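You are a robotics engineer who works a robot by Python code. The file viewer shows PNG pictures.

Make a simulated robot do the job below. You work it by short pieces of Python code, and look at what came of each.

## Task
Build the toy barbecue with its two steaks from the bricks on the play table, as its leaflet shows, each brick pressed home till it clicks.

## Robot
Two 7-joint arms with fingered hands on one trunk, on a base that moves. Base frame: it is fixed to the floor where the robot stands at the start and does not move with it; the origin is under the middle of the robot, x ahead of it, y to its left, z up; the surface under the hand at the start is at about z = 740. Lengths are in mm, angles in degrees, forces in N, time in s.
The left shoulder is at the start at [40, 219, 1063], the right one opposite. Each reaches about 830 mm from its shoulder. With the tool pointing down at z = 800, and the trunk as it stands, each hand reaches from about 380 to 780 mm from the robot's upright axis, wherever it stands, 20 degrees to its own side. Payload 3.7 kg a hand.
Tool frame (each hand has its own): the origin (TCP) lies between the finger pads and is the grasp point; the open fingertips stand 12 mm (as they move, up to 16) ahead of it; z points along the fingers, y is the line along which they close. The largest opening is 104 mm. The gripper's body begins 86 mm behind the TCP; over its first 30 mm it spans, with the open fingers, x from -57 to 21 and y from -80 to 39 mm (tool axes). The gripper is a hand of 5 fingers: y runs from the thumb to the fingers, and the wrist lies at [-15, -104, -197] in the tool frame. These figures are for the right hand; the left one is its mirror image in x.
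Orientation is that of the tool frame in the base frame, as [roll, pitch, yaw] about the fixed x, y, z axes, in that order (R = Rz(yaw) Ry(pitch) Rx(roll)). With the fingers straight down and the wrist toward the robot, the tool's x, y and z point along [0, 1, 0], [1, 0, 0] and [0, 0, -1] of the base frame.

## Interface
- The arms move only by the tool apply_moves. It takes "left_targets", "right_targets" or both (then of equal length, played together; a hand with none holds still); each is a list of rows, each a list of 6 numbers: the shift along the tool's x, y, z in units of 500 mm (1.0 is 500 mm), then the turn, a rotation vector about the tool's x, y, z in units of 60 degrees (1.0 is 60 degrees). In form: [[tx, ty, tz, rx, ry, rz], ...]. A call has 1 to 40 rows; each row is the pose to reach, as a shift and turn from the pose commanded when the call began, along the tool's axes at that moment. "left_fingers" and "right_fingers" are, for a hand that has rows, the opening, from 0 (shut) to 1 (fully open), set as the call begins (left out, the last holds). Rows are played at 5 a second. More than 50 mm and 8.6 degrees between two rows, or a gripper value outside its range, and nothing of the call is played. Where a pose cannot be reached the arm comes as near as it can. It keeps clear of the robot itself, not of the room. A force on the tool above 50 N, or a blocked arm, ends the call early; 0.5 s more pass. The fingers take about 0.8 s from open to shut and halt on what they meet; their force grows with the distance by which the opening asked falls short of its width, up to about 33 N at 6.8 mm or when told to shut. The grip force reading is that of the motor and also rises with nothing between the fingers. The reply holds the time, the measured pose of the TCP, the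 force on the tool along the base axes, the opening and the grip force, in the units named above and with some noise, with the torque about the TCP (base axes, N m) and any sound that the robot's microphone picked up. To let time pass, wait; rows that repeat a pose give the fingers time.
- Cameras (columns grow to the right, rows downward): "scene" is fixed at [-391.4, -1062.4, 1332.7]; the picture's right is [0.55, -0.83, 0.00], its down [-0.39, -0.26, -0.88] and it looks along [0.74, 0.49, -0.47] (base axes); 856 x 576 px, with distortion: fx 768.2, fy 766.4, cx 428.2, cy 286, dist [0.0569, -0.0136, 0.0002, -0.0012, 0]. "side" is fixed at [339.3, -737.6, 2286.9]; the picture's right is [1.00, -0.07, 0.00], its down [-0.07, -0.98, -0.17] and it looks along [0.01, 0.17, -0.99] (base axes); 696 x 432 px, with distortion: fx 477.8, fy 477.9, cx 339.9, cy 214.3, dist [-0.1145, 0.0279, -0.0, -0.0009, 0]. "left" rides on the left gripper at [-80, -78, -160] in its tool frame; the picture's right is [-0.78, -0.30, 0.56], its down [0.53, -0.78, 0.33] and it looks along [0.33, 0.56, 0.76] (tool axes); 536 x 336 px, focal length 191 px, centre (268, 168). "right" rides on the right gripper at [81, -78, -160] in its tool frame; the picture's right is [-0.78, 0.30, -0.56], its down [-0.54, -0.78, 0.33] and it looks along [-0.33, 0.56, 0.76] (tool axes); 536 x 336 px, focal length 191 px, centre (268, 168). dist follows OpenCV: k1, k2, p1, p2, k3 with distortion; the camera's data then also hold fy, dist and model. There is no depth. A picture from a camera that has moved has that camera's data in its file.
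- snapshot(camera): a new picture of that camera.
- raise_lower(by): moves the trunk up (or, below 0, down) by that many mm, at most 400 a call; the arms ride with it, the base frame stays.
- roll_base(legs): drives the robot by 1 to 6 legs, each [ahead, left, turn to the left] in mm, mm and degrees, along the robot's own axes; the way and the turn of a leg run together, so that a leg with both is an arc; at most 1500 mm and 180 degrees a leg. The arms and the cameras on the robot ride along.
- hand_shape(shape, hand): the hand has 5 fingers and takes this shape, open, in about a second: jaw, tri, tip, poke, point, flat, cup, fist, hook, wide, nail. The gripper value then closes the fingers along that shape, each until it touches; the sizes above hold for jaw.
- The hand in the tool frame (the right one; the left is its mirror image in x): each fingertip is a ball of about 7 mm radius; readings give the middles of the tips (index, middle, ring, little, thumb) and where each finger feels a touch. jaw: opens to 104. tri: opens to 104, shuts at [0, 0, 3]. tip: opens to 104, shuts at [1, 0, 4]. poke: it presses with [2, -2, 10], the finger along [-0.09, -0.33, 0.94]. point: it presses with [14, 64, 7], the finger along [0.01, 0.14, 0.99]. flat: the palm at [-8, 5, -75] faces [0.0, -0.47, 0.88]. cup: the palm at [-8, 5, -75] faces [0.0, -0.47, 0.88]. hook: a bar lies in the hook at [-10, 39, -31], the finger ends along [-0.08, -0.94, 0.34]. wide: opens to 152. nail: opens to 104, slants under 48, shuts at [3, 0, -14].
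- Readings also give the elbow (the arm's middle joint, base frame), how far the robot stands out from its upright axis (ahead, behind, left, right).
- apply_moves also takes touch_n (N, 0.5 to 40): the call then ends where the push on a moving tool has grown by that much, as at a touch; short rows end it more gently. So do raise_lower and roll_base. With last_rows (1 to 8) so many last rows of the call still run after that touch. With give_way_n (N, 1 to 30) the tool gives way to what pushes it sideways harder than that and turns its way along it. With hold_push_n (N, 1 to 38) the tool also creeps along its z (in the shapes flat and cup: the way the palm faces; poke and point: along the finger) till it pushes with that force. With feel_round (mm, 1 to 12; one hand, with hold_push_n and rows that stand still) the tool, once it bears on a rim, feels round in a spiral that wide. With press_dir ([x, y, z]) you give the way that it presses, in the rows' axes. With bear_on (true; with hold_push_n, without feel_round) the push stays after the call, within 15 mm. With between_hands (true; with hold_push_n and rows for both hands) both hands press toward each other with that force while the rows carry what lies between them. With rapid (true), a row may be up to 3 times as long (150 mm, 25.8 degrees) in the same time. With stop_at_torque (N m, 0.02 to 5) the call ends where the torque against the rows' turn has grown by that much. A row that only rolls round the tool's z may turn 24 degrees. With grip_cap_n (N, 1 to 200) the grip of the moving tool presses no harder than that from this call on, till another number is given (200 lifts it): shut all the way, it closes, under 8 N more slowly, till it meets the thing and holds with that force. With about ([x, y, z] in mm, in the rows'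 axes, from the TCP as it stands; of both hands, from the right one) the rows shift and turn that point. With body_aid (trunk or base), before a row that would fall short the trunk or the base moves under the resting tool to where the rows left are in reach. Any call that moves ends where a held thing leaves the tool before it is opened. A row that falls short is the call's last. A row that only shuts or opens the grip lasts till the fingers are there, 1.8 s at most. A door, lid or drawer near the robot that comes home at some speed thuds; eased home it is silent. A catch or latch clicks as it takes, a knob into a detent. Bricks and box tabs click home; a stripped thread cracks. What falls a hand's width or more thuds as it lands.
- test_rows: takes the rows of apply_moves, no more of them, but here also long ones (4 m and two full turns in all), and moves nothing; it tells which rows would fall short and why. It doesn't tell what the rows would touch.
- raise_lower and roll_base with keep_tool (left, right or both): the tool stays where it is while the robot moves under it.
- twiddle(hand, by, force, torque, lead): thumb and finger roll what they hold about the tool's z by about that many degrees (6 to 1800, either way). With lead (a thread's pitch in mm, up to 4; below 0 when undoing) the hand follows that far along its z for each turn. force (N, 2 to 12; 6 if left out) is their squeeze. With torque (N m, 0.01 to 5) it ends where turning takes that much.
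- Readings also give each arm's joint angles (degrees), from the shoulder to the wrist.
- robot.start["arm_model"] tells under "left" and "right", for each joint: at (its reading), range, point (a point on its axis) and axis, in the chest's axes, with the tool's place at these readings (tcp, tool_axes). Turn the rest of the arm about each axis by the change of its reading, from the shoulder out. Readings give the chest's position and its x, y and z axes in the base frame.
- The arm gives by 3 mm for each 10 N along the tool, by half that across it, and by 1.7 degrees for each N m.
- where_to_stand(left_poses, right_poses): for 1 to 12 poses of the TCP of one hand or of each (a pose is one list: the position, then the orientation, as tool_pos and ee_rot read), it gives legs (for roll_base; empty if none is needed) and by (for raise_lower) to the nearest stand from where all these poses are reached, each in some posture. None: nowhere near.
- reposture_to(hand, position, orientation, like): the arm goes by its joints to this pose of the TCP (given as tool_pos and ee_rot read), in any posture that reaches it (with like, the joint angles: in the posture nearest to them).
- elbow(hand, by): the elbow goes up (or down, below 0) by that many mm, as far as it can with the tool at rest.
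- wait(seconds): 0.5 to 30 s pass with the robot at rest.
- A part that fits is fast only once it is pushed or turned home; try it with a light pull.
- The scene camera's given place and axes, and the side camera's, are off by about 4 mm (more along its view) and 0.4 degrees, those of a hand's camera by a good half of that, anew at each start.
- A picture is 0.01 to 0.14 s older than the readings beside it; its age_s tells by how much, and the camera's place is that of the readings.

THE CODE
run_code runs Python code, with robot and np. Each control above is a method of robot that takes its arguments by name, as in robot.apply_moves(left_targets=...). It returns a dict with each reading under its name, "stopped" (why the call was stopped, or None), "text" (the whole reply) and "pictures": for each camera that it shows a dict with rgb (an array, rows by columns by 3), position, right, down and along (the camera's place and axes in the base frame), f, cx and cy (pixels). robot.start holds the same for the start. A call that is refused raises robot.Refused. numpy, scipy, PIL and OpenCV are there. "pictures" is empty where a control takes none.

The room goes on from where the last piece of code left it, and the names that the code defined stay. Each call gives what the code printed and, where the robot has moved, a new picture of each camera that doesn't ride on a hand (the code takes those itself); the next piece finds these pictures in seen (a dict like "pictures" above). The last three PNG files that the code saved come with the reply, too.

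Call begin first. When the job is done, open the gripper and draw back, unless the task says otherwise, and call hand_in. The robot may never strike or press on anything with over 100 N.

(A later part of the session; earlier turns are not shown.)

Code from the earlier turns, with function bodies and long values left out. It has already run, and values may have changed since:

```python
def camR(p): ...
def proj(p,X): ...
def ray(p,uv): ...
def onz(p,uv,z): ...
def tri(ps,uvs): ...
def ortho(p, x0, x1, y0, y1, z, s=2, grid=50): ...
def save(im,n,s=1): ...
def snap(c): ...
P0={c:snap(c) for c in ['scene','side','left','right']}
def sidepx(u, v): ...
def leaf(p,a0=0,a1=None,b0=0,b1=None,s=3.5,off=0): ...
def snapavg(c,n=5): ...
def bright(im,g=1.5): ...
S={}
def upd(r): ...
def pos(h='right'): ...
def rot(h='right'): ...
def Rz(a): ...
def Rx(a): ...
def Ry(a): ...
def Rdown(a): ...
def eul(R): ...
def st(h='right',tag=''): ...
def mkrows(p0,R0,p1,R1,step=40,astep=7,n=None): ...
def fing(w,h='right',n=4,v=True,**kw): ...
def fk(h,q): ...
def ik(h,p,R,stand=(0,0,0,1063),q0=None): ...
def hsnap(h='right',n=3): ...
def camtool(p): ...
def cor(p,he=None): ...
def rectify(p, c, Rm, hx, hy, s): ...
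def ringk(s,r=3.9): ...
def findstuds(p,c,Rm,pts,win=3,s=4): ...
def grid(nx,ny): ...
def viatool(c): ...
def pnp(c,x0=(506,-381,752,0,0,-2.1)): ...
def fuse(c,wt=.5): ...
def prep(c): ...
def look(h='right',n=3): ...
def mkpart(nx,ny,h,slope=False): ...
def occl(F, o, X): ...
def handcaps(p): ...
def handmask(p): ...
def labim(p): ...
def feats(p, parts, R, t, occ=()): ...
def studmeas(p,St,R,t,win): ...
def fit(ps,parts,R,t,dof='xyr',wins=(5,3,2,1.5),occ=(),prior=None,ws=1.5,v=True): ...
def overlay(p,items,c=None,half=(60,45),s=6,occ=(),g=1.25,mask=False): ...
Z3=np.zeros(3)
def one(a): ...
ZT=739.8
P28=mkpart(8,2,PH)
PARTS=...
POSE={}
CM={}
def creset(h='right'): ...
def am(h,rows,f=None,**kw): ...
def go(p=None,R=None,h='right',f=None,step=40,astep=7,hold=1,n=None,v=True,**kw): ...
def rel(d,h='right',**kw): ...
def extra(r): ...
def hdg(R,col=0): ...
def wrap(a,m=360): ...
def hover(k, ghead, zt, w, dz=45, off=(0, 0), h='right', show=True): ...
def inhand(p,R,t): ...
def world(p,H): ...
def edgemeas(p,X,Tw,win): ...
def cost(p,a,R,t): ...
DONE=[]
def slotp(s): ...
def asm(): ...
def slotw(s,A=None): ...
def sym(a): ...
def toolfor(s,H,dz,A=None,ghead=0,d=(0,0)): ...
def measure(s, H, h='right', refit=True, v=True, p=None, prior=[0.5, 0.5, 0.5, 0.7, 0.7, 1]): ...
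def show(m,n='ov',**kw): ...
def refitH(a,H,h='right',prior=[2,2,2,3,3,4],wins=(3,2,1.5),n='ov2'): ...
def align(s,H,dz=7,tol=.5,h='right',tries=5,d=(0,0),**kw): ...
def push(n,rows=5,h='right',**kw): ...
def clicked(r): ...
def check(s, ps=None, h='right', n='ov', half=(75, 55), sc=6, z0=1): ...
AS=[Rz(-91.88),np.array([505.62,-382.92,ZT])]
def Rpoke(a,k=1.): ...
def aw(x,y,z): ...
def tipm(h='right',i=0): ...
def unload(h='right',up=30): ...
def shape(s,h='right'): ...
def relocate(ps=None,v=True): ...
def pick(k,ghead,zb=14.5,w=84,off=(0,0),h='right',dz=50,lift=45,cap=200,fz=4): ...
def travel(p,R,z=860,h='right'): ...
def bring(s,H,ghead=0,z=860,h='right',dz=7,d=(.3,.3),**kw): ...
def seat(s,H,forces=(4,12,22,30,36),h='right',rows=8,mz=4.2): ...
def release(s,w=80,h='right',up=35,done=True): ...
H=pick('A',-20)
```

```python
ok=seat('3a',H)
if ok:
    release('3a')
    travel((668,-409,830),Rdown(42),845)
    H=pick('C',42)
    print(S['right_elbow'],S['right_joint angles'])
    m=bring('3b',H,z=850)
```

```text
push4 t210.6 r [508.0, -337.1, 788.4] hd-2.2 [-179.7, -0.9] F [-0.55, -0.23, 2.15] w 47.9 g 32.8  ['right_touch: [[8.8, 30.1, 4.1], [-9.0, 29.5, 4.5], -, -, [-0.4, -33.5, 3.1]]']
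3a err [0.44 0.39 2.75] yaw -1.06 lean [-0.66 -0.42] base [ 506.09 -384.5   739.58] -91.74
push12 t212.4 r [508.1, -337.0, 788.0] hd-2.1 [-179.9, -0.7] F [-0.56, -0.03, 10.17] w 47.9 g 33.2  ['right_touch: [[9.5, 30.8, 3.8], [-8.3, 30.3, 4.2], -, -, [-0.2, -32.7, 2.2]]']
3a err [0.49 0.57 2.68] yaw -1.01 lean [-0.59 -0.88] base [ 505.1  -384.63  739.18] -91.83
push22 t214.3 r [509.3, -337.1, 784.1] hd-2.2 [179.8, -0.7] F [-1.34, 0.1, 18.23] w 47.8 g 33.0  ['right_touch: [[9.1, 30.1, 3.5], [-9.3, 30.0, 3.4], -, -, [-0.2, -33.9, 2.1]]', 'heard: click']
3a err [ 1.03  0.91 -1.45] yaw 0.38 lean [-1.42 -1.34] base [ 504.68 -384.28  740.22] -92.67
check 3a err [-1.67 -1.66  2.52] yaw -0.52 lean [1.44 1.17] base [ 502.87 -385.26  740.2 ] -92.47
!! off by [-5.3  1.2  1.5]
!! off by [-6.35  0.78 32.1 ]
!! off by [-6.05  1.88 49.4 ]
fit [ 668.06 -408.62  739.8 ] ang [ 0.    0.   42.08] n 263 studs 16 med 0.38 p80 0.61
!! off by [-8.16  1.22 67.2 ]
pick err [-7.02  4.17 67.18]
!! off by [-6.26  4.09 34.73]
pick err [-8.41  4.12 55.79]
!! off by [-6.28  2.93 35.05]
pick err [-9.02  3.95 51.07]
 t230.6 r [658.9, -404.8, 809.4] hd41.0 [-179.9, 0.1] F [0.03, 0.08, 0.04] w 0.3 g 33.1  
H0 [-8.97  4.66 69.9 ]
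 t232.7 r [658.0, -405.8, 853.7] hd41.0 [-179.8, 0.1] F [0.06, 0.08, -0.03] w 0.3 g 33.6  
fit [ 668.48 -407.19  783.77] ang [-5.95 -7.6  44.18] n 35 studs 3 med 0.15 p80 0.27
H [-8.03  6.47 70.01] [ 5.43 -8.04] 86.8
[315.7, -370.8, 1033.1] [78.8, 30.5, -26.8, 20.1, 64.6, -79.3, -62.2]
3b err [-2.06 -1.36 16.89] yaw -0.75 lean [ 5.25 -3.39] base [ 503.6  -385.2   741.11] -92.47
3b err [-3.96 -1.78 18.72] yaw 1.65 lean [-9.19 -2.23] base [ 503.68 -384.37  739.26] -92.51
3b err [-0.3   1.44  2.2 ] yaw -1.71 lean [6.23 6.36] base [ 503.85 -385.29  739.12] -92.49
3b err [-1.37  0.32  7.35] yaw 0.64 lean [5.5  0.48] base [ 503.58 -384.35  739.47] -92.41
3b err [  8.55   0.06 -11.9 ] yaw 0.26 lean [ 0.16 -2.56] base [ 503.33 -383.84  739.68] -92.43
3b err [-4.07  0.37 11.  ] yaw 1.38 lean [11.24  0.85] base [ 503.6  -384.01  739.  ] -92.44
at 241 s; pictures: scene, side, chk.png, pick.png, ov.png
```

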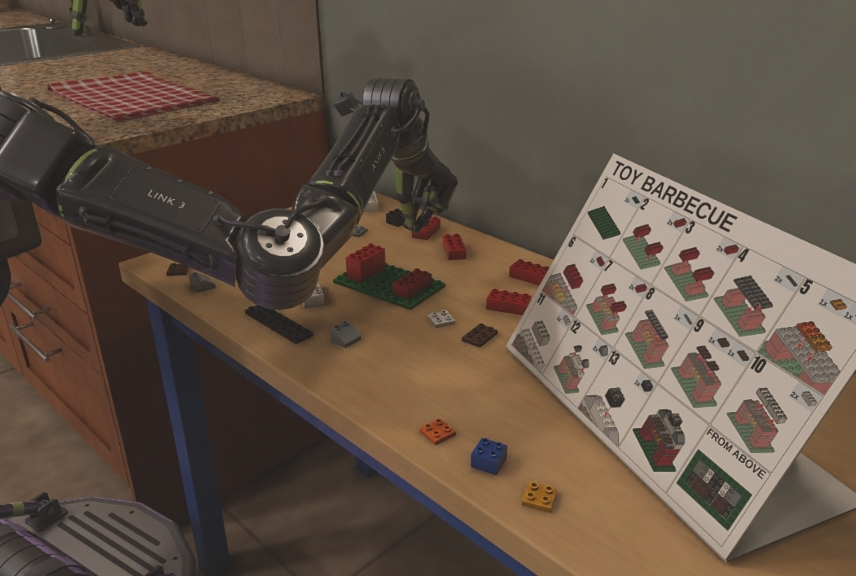

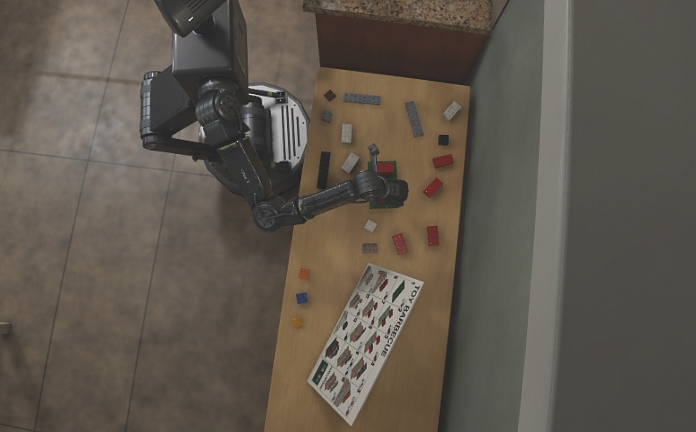

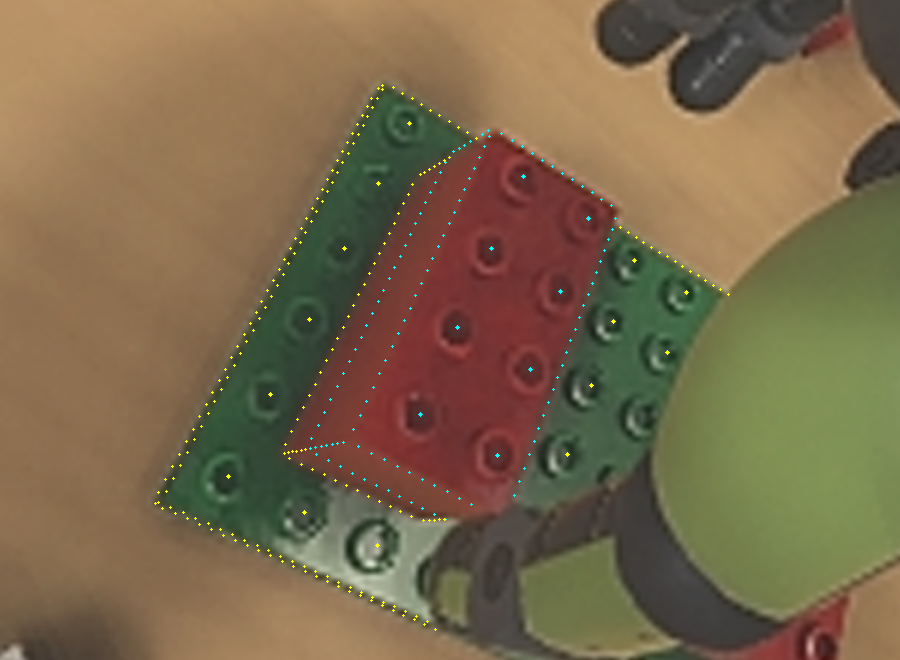

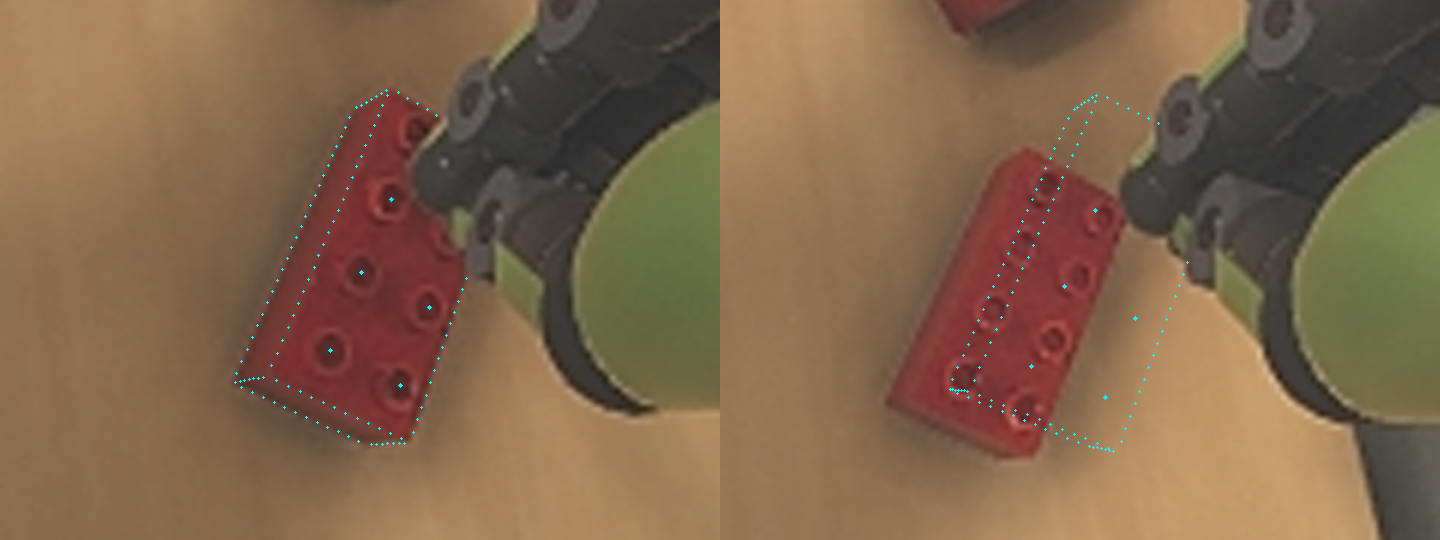

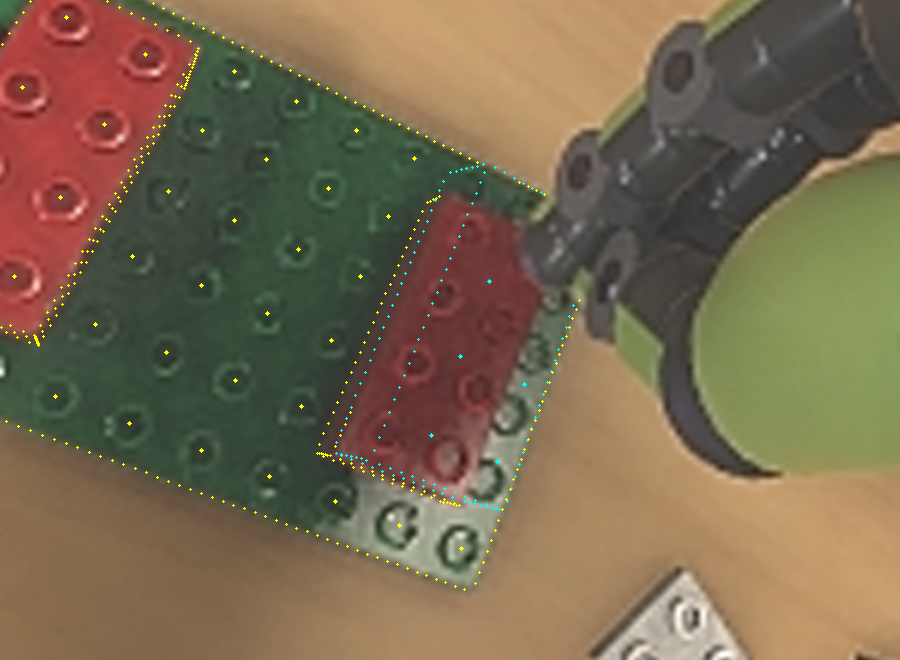

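```python
STRICT=True
_am0=am
def am(h,rows,f=None,**kw):
    c=CM[h];l=np.array(rows[-1],float);exp=c['p']+c['R']@l[:3]*500
    r=_am0(h,rows,f,**kw)
    if STRICT and not r['stopped'] and 'hold_push_n' not in kw and np.linalg.norm(S[h+'_ft_force'])<3 and np.linalg.norm(pos(h)-exp)>9 and not kw.get('last_rows'):
        st(h);raise Exception('fell short')
    return r
def unload(h='right',up=30):
    for i in range(3):
        if S[h+'_ft_force'][2]<4.5: break
        am(h,[[0]*6]*8,hold_push_n=1.5)
    creset(h);_am0(h,mkrows(Z3,rot(h),[0,0,up],rot(h),step=6));creset(h)
creset();fing(60)
print('leg top',onz(P0['scene'],[(150,305),(178,325)],690),'rear foot',onz(P0['scene'],[(365,472)],0),'cab foot',onz(P0['scene'],[(135,497),(10,360)],0))
print('platform',onz(P0['side'],[(309,125),(300,98),(270,84),(290,175),(240,195)],250))
print('leg low',ray(P0['scene'],[(215,570)]), onz(P0['scene'],[(215,570)],100),onz(P0['scene'],[(215,570)],200))
T_=[('C',668,-409,42),('B',712,-320,10),('D',650,-568,0),('E',541,-586,14),('J',762,-145,-46),('J',762,-145,44),('N',723,-246,-8),('K',631,-161,10),('L',459,-77,80),('M',310,-321,-11),('Q',350,-62,35),('O',335,-134,30),('R',441,-592,-2),('S',227,-661,-10),('T',193,-812,-10),('asm',505,-385,0)]
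q0=S['right_joint angles']
for stand in [(-5,5,0,1063),(-5,5,20,1063),(20,-80,20,1063),(30,-120,15,1063),(30,-120,30,1063)]:
    print(stand,[(n,int(ik('right',(x,y,755),Rdown(a),stand,q0)[0])) for n,x,y,a in T_])
save(bright(ortho(seen['side'],-450,500,-500,400,200,1.2,100)),'ov')
```

```text
t242.5 r [507.5, -428.8, 856.0] hd-5.4 [-171.7, -5.3] F [0.07, 0.11, -0.03] w 59.7 g 0.1  
leg top [[ 296.1   -46.2   690.  ]
 [ 277.45 -136.79  690.  ]] rear foot [[ 767.07 -104.65    0.  ]] cab foot [[ 396.81  305.53   -0.  ]
 [ 575.6  1117.51    0.  ]]
platform [[ 255.54   22.41  250.  ]
 [ 222.36  155.01  250.  ]
 [  88.7   234.66  250.  ]
 [ 158.35 -202.28  250.  ]
 [ -65.35 -275.74  250.  ]]
leg low [[ 0.4   0.56 -0.72]] [[ 291.8  -100.48  100.  ]] [[ 236.37 -178.51  200.  ]]
(-5, 5, 0, 1063) [('C', 18), ('B', 0), ('D', 20), ('E', 0), ('J', 37), ('J', 41), ('N', 0), ('K', 0), ('L', 0), ('M', 10), ('Q', 0), ('O', 0), ('R', 0), ('S', 0), ('T', 0), ('asm', 0)]
(-5, 5, 20, 1063) [('C', 0), ('B', 0), ('D', 0), ('E', 0), ('J', 0), ('J', 0), ('N', 0), ('K', 0), ('L', 0), ('M', 31), ('Q', 26), ('O', 42), ('R', 0), ('S', 0), ('T', 13), ('asm', 0)]
(20, -80, 20, 1063) [('C', 0), ('B', 0), ('D', 0), ('E', 0), ('J', 0), ('J', 0), ('N', 0), ('K', 0), ('L', 0), ('M', 78), ('Q', 12), ('O', 50), ('R', 0), ('S', 0), ('T', 0), ('asm', 0)]
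(30, -120, 15, 1063) [('C', 0), ('B', 0), ('D', 0), ('E', 0), ('J', 1), ('J', 0), ('N', 0), ('K', 0), ('L', 0), ('M', 87), ('Q', 0), ('O', 27), ('R', 0), ('S', 0), ('T', 0), ('asm', 0)]
(30, -120, 30, 1063) [('C', 0), ('B', 0), ('D', 0), ('E', 0), ('J', 0), ('J', 0), ('N', 0), ('K', 0), ('L', 0), ('M', 92), ('Q', 21), ('O', 63), ('R', 0), ('S', 0), ('T', 0), ('asm', 0)]
at 243 s; pictures: scene, side, ov.png
```

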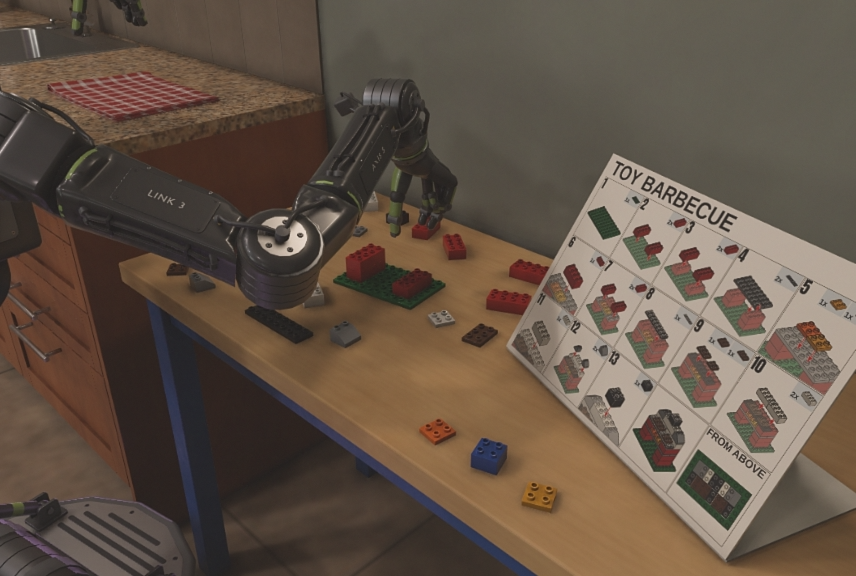

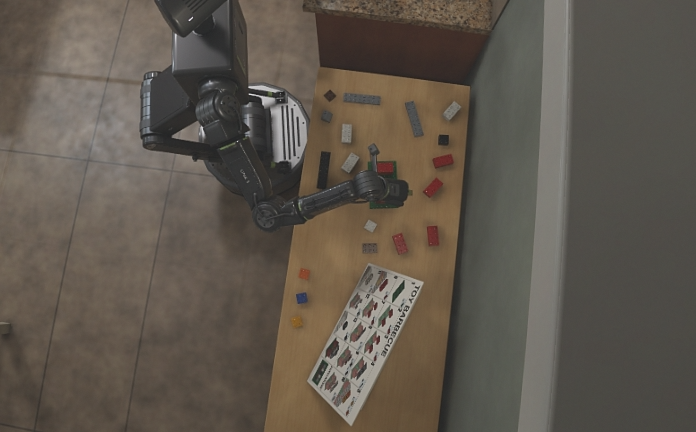

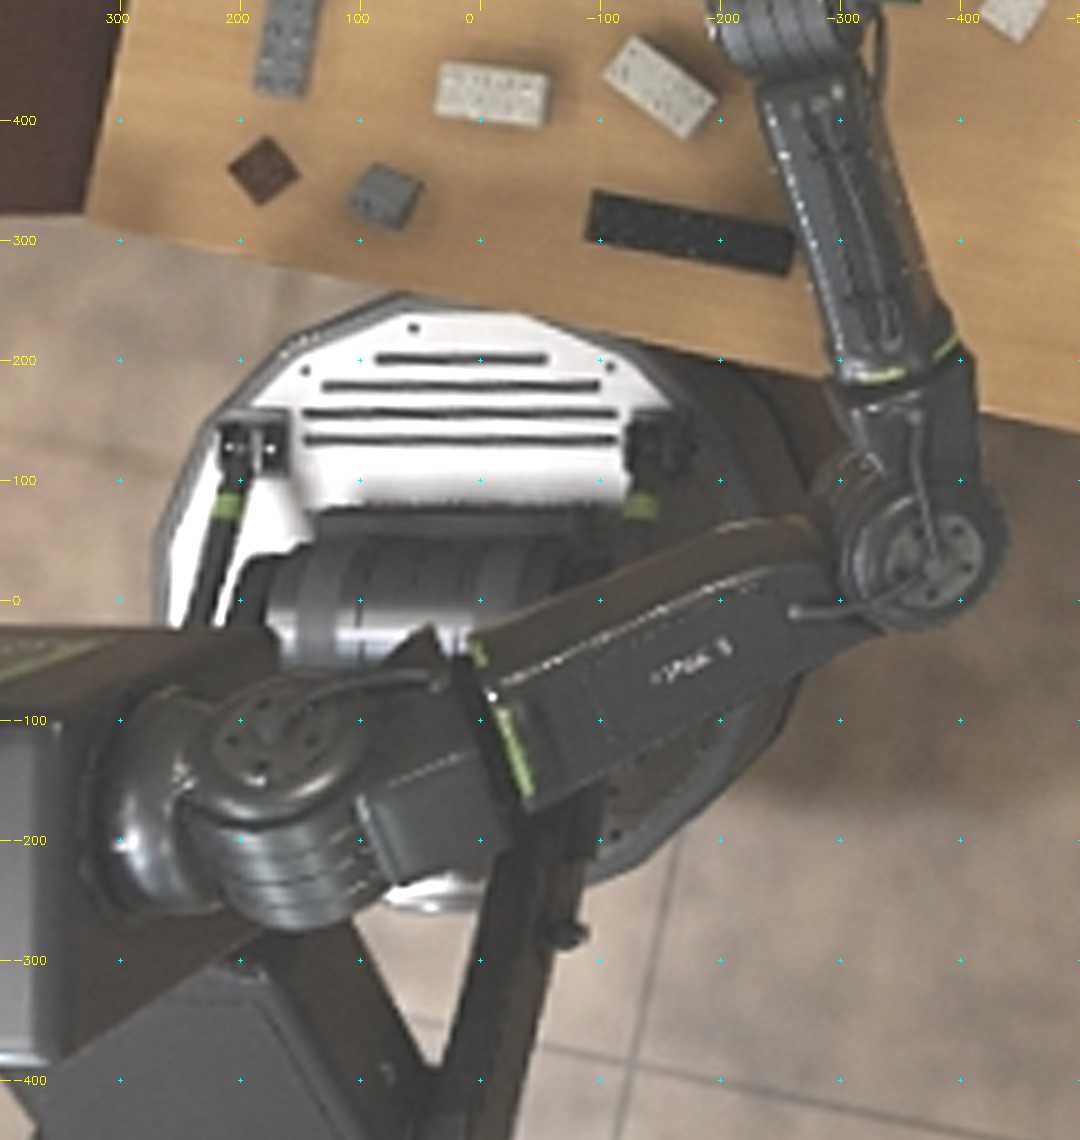

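```python
go((480,-450,870),Rdown(-10),v=False)
def turn(a,**kw):
    r=upd(robot.roll_base(legs=[[0,0,a]],**kw));print(S['robot x, y, heading'],r['stopped'],extra(r));creset('right');creset('left');st()
turn(18)
go((540,-420,850),Rdown(0),hold=2);relocate()
_pick0=pick
def pick(k,ghead,**kw):
    H=_pick0(k,ghead,**kw);h=kw.get('h','right')
    if S[h+'_grip_width']<8 or h+'_touch' not in S['last']: raise Exception('nothing held')
    return H
travel((668,-409,830),Rdown(42),845)
H=pick('C',42)
print(S['right_elbow'],S['right_joint angles'])
m=bring('3b',H,z=850)
```

```text
[-3.0, 0.0, 17.9] None []
 t245.1 r [595.5, -283.9, 869.2] hd7.6 [179.9, 0.0] F [0.2, 1.0, 0.2] w 59.7 g 0.0  
 t247.3 r [540.6, -419.7, 851.7] hd0.3 [179.9, -0.2] F [-0.2, -0.06, 0.04] w 59.7 g 0.1  
fit [ 503.56 -384.85  739.8 ] ang [  0.     0.   -92.36] n 450 studs 47 med 0.16 p80 0.50
fit [ 667.69 -409.26  739.8 ] ang [ 0.    0.   41.81] n 260 studs 16 med 0.16 p80 0.31
pick err [0.08 1.28 0.61]
 t255.1 r [666.7, -408.6, 758.9] hd41.9 [-179.9, 0.4] F [0.1, -0.1, 0.17] w 49.5 g 32.7  ['right_touch: [[8.7, 29.9, 4.1], [-9.1, 29.7, 3.6], -, -, [0.5, -33.9, 2.3]]']
H0 [-0.89 -1.67 19.67]
 t256.6 r [666.9, -410.0, 805.1] hd41.9 [-179.9, 0.4] F [0.11, 0.09, 0.54] w 48.1 g 33.0  ['right_touch: [[7.5, 30.2, 3.5], [-9.3, 30.0, 3.4], -, -, [0.4, -34.1, 2.8]]']
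fit [ 667.07 -411.8   785.85] ang [-1.07  0.14 42.94] n 85 studs 7 med 0.07 p80 0.19
H [-1.03 -1.68 18.98] [0.75 0.03] 89.0
[311.5, -416.1, 983.0] [48.8, 61.8, -23.5, 46.6, 86.3, -74.1, -54.8]
3b err [ 0.44  0.06 25.65] yaw -0.11 lean [-1.13 -0.35] base [ 503.31 -384.76  739.8 ] -92.36
3b err [ 0.69 -1.56  7.51] yaw -0.25 lean [-1.34 -0.01] base [ 503.03 -384.16  739.55] -92.33
3b err [0.12 1.2  8.12] yaw -0.09 lean [-1.3  -0.24] base [ 503.83 -384.75  739.62] -92.40
3b err [0.53 0.81 7.66] yaw -0.13 lean [-1.37 -0.31] base [ 504.15 -384.91  739.82] -92.43
3b err [ 1.18 -0.02  6.64] yaw -0.32 lean [-1.2  -0.27] base [ 504.31 -385.39  739.69] -92.42
3b err [-0.91  0.68  7.22] yaw 0.07 lean [-0.51 -0.59] base [ 503.09 -383.53  739.81] -92.42
at 265 s; pictures: scene, side, pick.png, ov.png
```

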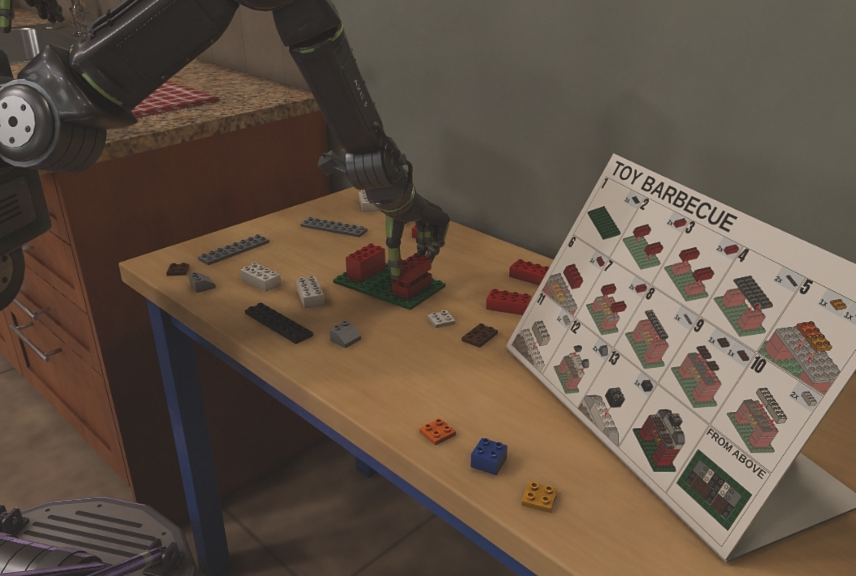

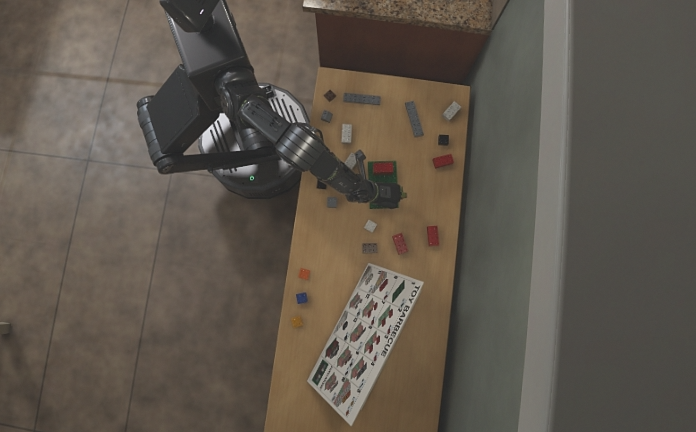

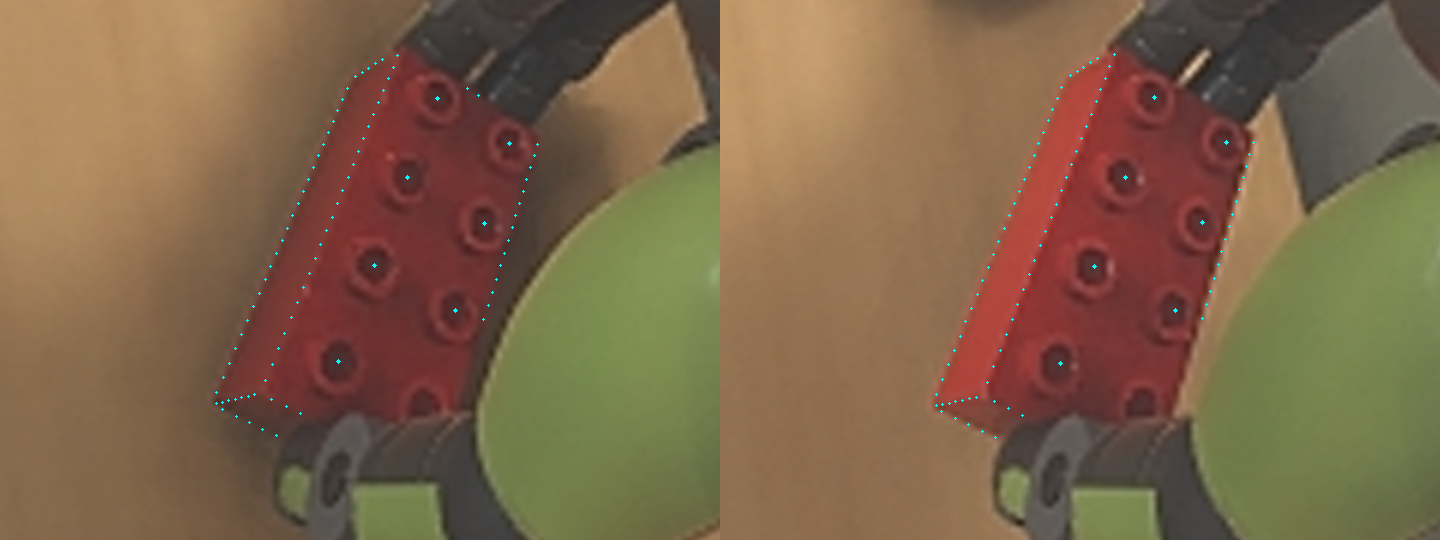

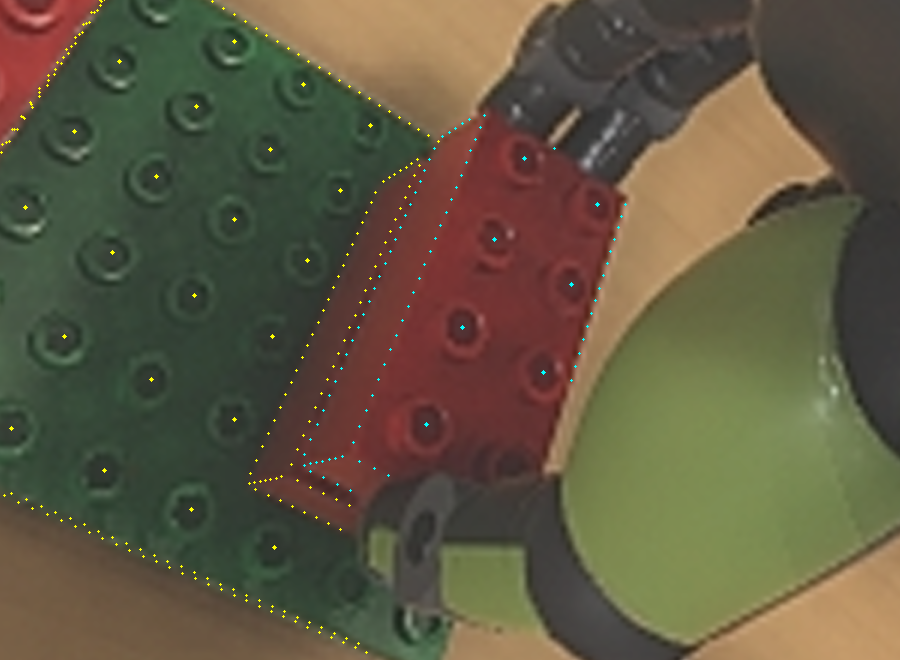

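```python
def align(s,H,dz=7,tol=.55,h='right',tries=9,d=(.3,.3),**kw):
    for i in range(tries):
        m=measure(s,H,h,v=False,**kw);e=m['e']-np.r_[d,dz]
        if np.abs(e[:2]).max()<tol+.03*i and abs(e[2])<1.5 and abs(m['ea'])<.6: break
        if i==tries-1: break
        k=.9 if np.abs(e).max()>2 else .6 if i==0 else .35
        c=CM[h];go(c['p']-m['A'][0]@e*k,Rz(-m['ea']*k)@c['R'],h,hold=2,step=10,v=False)
    return m
m=align('3b',H)
ok=seat('3b',H)
if ok: release('3b')
```

```text
3b err [-0.84  0.69  7.21] yaw 0.12 lean [-0.68 -0.59] base [ 503.1  -383.53  739.8 ] -92.41
3b err [-0.07  0.37  6.58] yaw -0.00 lean [-1.29 -0.66] base [ 503.06 -383.55  739.79] -92.44
push4 t267.2 r [505.0, -432.6, 787.0] hd-2.7 [179.9, -1.1] F [-0.39, -0.04, 2.33] w 47.7 g 32.9  ['right_touch: [[8.9, 30.8, 3.9], [-9.8, 30.1, 4.7], -, -, [-0.4, -32.9, 2.4]]']
3b err [1.04 0.5  2.45] yaw 0.31 lean [-2.13 -0.87] base [ 504.79 -384.79  740.19] -92.43
push12 t269.0 r [503.7, -430.7, 786.3] hd-2.7 [179.8, -1.0] F [-1.64, -1.28, 10.42] w 47.7 g 33.3  ['right_touch: [[8.4, 30.0, 4.0], [-9.7, 30.7, 4.1], -, -, [0.4, -34.0, 3.5]]']
3b err [0.39 0.26 2.55] yaw -0.22 lean [-1.14 -0.64] base [ 503.61 -384.11  739.68] -92.57
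push22 t271.0 r [503.5, -431.8, 782.5] hd-2.6 [179.4, -0.8] F [-3.09, -2.14, 19.4] w 47.8 g 32.8  ['right_touch: [[8.5, 29.6, 3.6], [-10.0, 28.6, 2.6], -, -, [0.2, -34.3, 2.9]]']
3b err [ 0.16 -0.15  1.08] yaw 0.01 lean [-2.88 -0.8 ] base [ 503.04 -385.26  739.13] -92.47
push30 t272.9 r [506.4, -431.8, 780.8] hd-2.7 [179.2, -0.7] F [-3.24, -2.82, 27.48] w 47.8 g 33.1  ['right_touch: [[9.5, 27.6, 4.6], [-9.8, 28.6, 3.4], -, -, [-1.0, -34.8, 3.0]]', 'heard: click']
3b err [ 0.41 -0.06  0.01] yaw -0.04 lean [-1.12 -0.28] base [ 504.   -384.92  738.65] -92.46
check 3b err [-0.68 -0.99  1.54] yaw -0.43 lean [0.   0.54] base [ 502.25 -385.22  740.42] -92.11
at 278 s; pictures: scene, side, ov.png, chk.png
```

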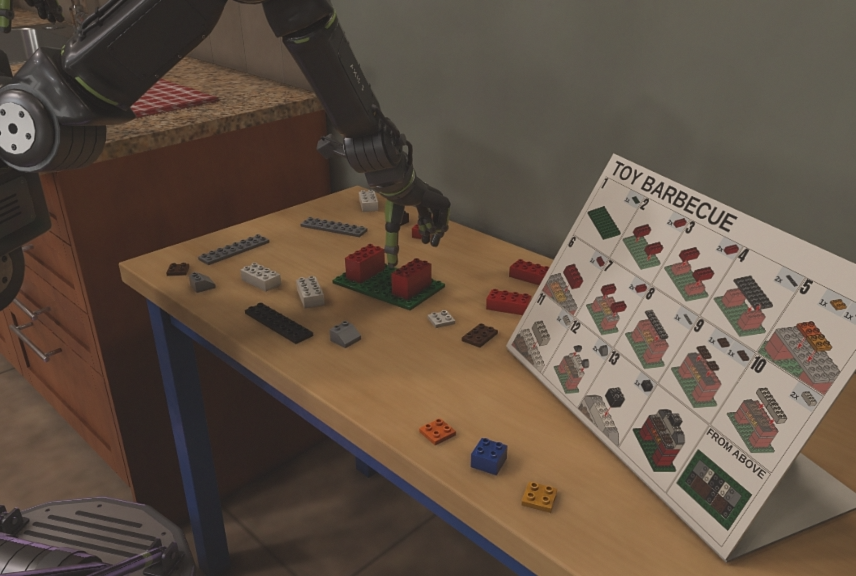

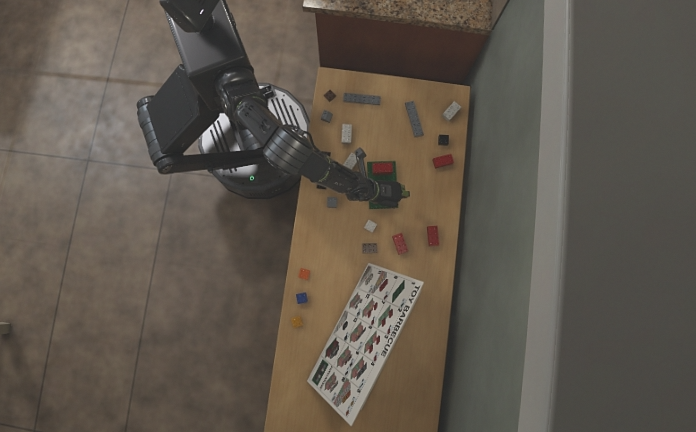

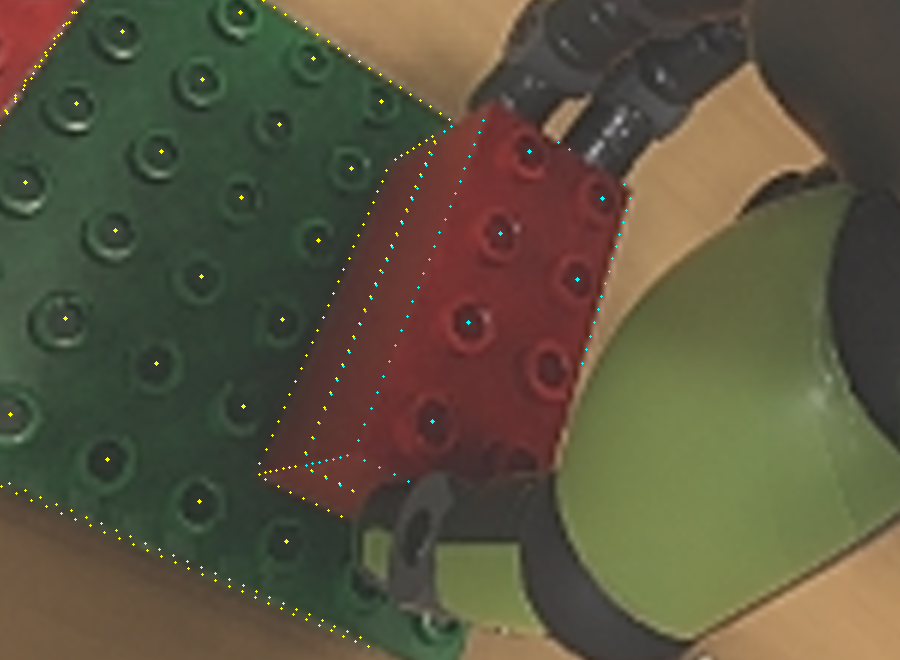

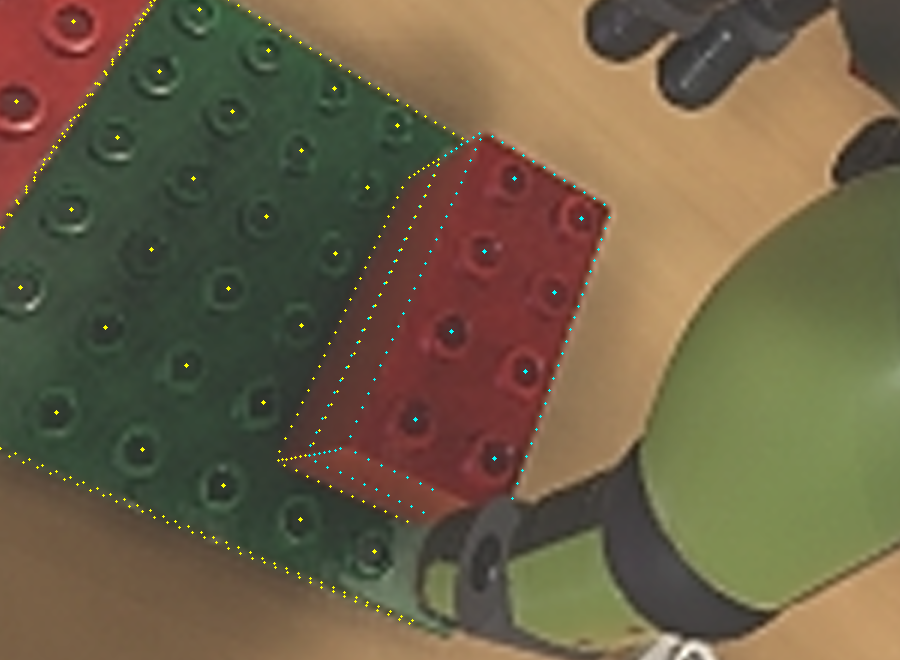

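```python
def pickplate(k,ghead,w=48,off=(0,0),h='right',cap=15,pn=3,fz=4,tilt=1.,lift=40,dz=50,wmax=104,xo=0):
    a=PARTS[k][0];tg,Rg=hover(k,ghead,ZT+7+fz+3,w*104/wmax,dz=dz,off=off,h=h,show=False);Rg=Rg@Rx(-tilt);tg=tg+Rg@[xo,0,0]
    r=go(tg,Rg,h,step=8,touch_n=3,v=False)
    for i in range(3):
        p=look(h);R,t=fit(p,one(a),*POSE[k],'xyr',wins=(3,2,1.5),v=False)
        e=np.r_[(t+R@np.r_[off,0]+Rg@[xo,0,0])[:2],tg[2]]-p['tp'];et=Rg.T@e;print('pick err',et)
        if (abs(et[0])<.8 and abs(et[1])<1.2) or i==2: break
        e[2]=0;rel(e*.6,h,hold=2,v=False)
    push(pn,6,h);print(S[h+'_fingertips'])
    r=am(h,[[0]*6]*8,0,hold_push_n=pn,grip_cap_n=cap);st(h);print(S[h+'_fingertips'])
    p=look(h);R,t=fit(p,one(a),R,t,'xyzabr',wins=(3,2,1.5),prior=[2,2,.4,1,1,3],v=False);H=inhand(p,R,t);print('H0',H[1]);i1=overlay(p,[(one(a),R,t)],half=(75,55),s=5)
    creset(h);_am0(h,mkrows(Z3,rot(h),[0,0,lift],rot(h),step=6));creset(h);st(h)
    p=look(h);R,t=fit(p,one(a),*world(p,H),'xyzabr',wins=(4,3,2,1.5),prior=[1.5,1.5,1,4,4,3]);H=inhand(p,R,t);print('H',H[1],np.degrees(np.arcsin(H[0][:2,2])),'%.1f'%hdg(H[0]))
    save(np.hstack([i1,overlay(p,[(one(a),R,t)],half=(75,55),s=5)]),'pick');return H
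# thumb lower when tilt>0 ?
print((Rdown(0)@Rx(-1))@np.array([0,-23,3.2]),(Rdown(0)@Rx(-1))@np.array([0,23,4.2]))
travel((631,-161,830),Rdown(10),850)
H=pickplate('K',10)
```

```text
[-22.94   0.    -3.6 ] [23.07  0.   -3.8 ]
fit [ 630.4  -161.68  739.8 ] ang [  0.     0.   -80.29] n 254 studs 20 med 0.28 p80 0.55
pick err [-0.51 -1.59  0.75]
pick err [-0.81 -0.87 -0.04]
pick err [-0.67 -0.36  0.46]
push3 t289.9 r [631.5, -161.7, 751.5] hd9.6 [179.2, 0.1] F [-0.26, 0.09, 2.2] w 48.3 g 0.2  ['right_touch: [-, -, -, -, [3.3, -36.1, 11.2]]']
[[9.2, 30.6, 3.9], [-9.3, 31.8, 2.7], [-24.9, -7.6, -55.0], [-35.3, -8.5, -61.1], [0.2, -33.1, 3.3]]
 t292.8 r [631.5, -161.3, 755.5] hd9.7 [178.9, 0.1] F [-0.71, -0.43, 4.01] w 18.8 g 6.5  ['right_touch: [[8.2, 8.5, 7.1], [-5.0, 11.8, 9.6], -, -, [-2.2, -18.4, 8.1]]']
[[7.9, 13.6, 4.0], [-9.8, 13.8, 3.3], [-24.6, -5.2, -59.9], [-36.2, -7.4, -65.3], [0.9, -18.8, 2.5]]
H0 [-2.01  3.51 16.15]
 t294.2 r [630.4, -161.2, 771.1] hd9.8 [179.1, 0.0] F [-0.2, 0.2, 0.8] w 0.0 g 2.0 STOP:stopped in row 5 (right hand): the held thing left the tool; the commanded pose is now the measured one 
fit [ 635.12 -161.97  739.42] ang [  2.15  -1.88 -79.94] n 106 studs 7 med 0.11 p80 0.39
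H [-1.56  3.65 31.16] [ 1.82 -1.24] 179.7
at 294 s; pictures: scene, side, pick.png
```

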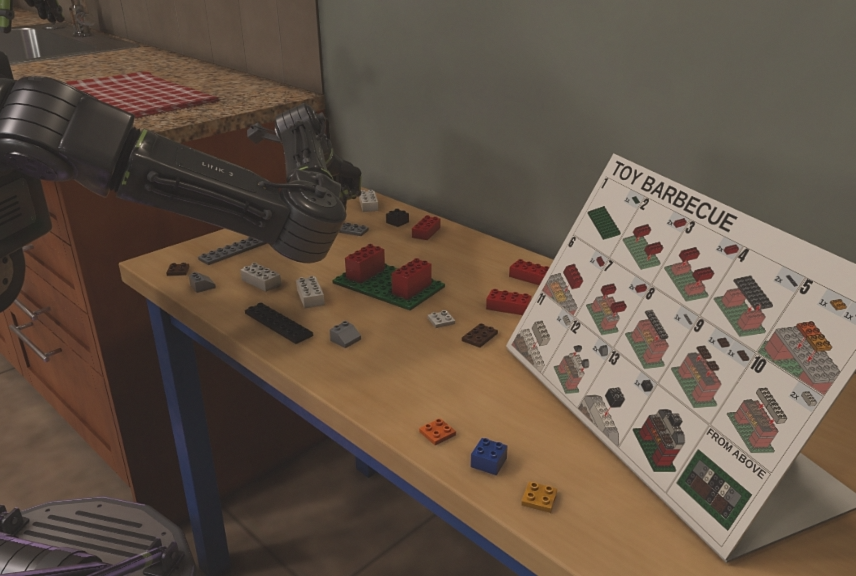

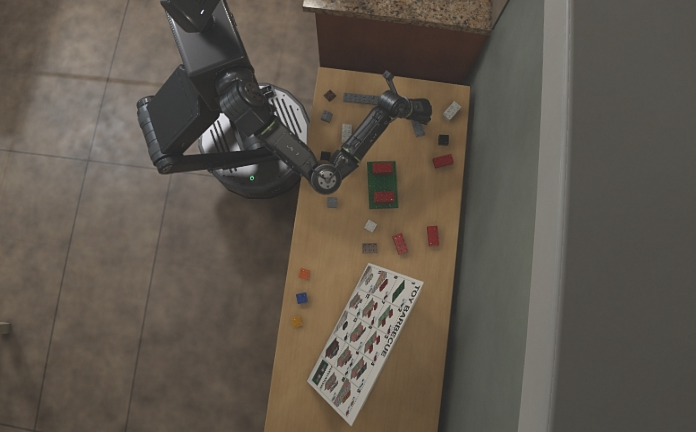

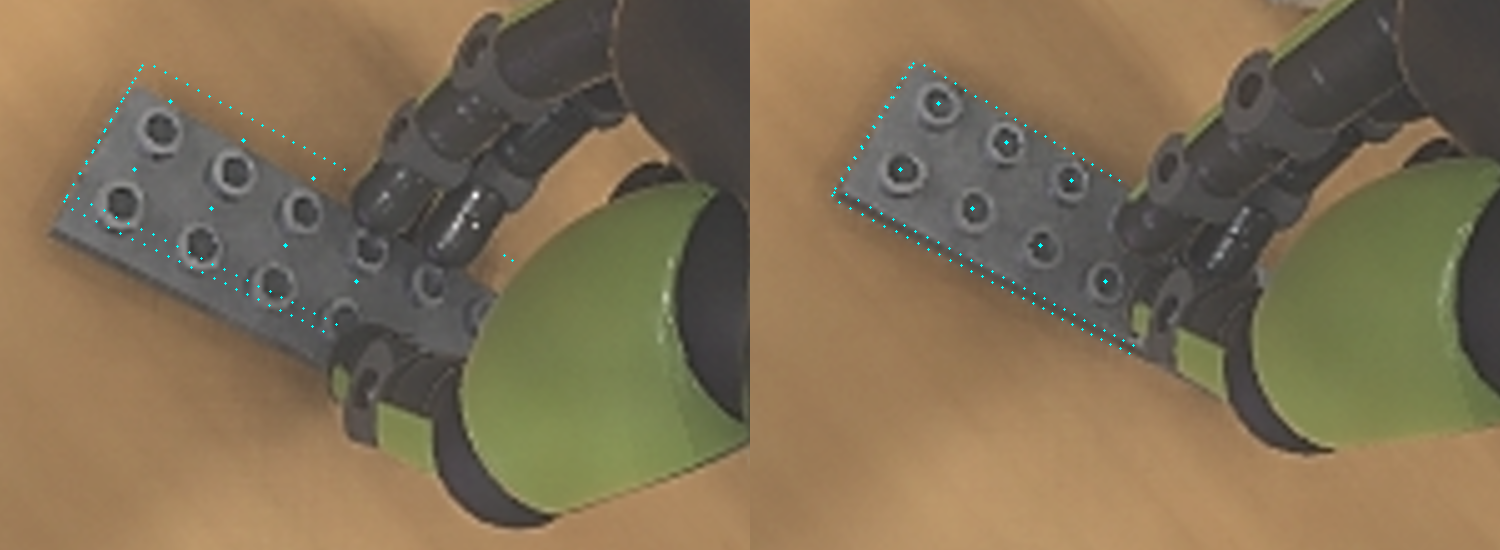

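```python
def pickplate(k,ghead,w=44,off=(0,0),h='right',cap=10,pn=6,fz=4,tilt=0.,lift=40,dz=50,wmax=104,xo=0,hp=False):
    a=PARTS[k][0];tg,Rg=hover(k,ghead,ZT+7+fz+4,w*104/wmax,dz=dz,off=off,h=h,show=False);Rg=Rg@Rx(-tilt);tg=tg+Rg@[xo,0,0]
    r=go(tg,Rg,h,step=8,touch_n=3,v=False)
    for i in range(4):
        p=look(h);R,t=fit(p,one(a),*POSE[k],'xyr',wins=(3,2,1.5),v=False)
        e=np.r_[(t+R@np.r_[off,0]+Rg@[xo,0,0])[:2],tg[2]]-p['tp'];et=Rg.T@e;print('pick err',et)
        if (abs(et[0])<.8 and abs(et[1])<1.) or i==3: break
        e[2]=0;rel(e*.5,h,hold=2,v=False)
    push(pn,9,h);print(S[h+'_fingertips'])
    r=am(h,[[0]*6]*8,0,grip_cap_n=cap,**({'hold_push_n':pn} if hp else {}));st(h);print(S[h+'_fingertips'])
    p=look(h);R,t=fit(p,one(a),R,t,'xyzabr',wins=(5,3,2,1.5),prior=[2,2,.4,1,1,3],v=False);H=inhand(p,R,t);print('H0',H[1]);i1=overlay(p,[(one(a),R,t)],half=(75,55),s=5)
    creset(h);r=_am0(h,mkrows(Z3,rot(h),[0,0,lift],rot(h),step=5));creset(h);st(h)
    p=look(h);R,t=fit(p,one(a),*world(p,H),'xyzabr',wins=(4,3,2,1.5),prior=[1.5,1.5,1,4,4,3]);H=inhand(p,R,t);print('H',H[1],np.degrees(np.arcsin(H[0][:2,2])),'%.1f'%hdg(H[0]))
    save(np.hstack([i1,overlay(p,[(one(a),R,t)],half=(75,55),s=5)]),'pick');return H
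rel((0,0,30),f=.5,hold=3,v=False)
POSE['K']=fit(look(),one(P28),*POSE['K'],'xyr',wins=(6,4,3,2,1.5))
H=pickplate('K',10)
```

```text
fit [ 635.01 -161.05  739.8 ] ang [  0.     0.   -79.16] n 140 studs 12 med 0.16 p80 0.31
fit [ 635.04 -161.94  739.8 ] ang [  0.     0.   -79.25] n 257 studs 22 med 0.29 p80 0.60
pick err [ 1.53 -0.81 -0.12]
pick err [-0.57  0.34 -0.35]
push6 t303.0 r [634.6, -162.4, 751.6] hd10.9 [179.7, 0.0] F [-0.14, -0.38, 4.71] w 44.7 g 0.0  ['right_touch: [-, -, -, -, [3.1, -34.3, 11.6]]']
[[8.8, 28.5, 4.3], [-9.7, 28.3, 4.1], [-24.7, -7.4, -54.8], [-35.9, -7.3, -61.8], [0.2, -30.2, 3.4]]
 t305.4 r [633.5, -160.8, 752.1] hd10.9 [179.9, 0.2] F [-2.11, -0.64, 6.81] w 25.8 g 4.4  ['right_touch: [[8.8, 10.9, 5.8], [-8.1, 12.0, 5.8], -, -, [1.6, -23.6, 8.1]]']
[[9.3, 16.3, 4.0], [-8.8, 17.6, 4.2], [-25.4, -6.3, -59.7], [-37.2, -7.7, -65.1], [-0.3, -24.9, 2.8]]
H0 [-1.03 -2.79 12.41]
 t306.9 r [634.4, -161.8, 764.2] hd10.8 [-180.0, 0.2] F [-0.5, -0.4, -0.1] w 8.8 g 0.1 STOP:stopped in row 6 (right hand): the held thing left the tool; the commanded pose is now the measured one 
fit [ 630.04 -161.89  751.31] ang [-33.83  -3.07 -80.12] n 64 studs 2 med 0.12 p80 0.20
H [ 0.69 -4.76 12.94] [ 1.95 33.9 ] -179.1
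at 307 s; pictures: scene, side, pick.png
```

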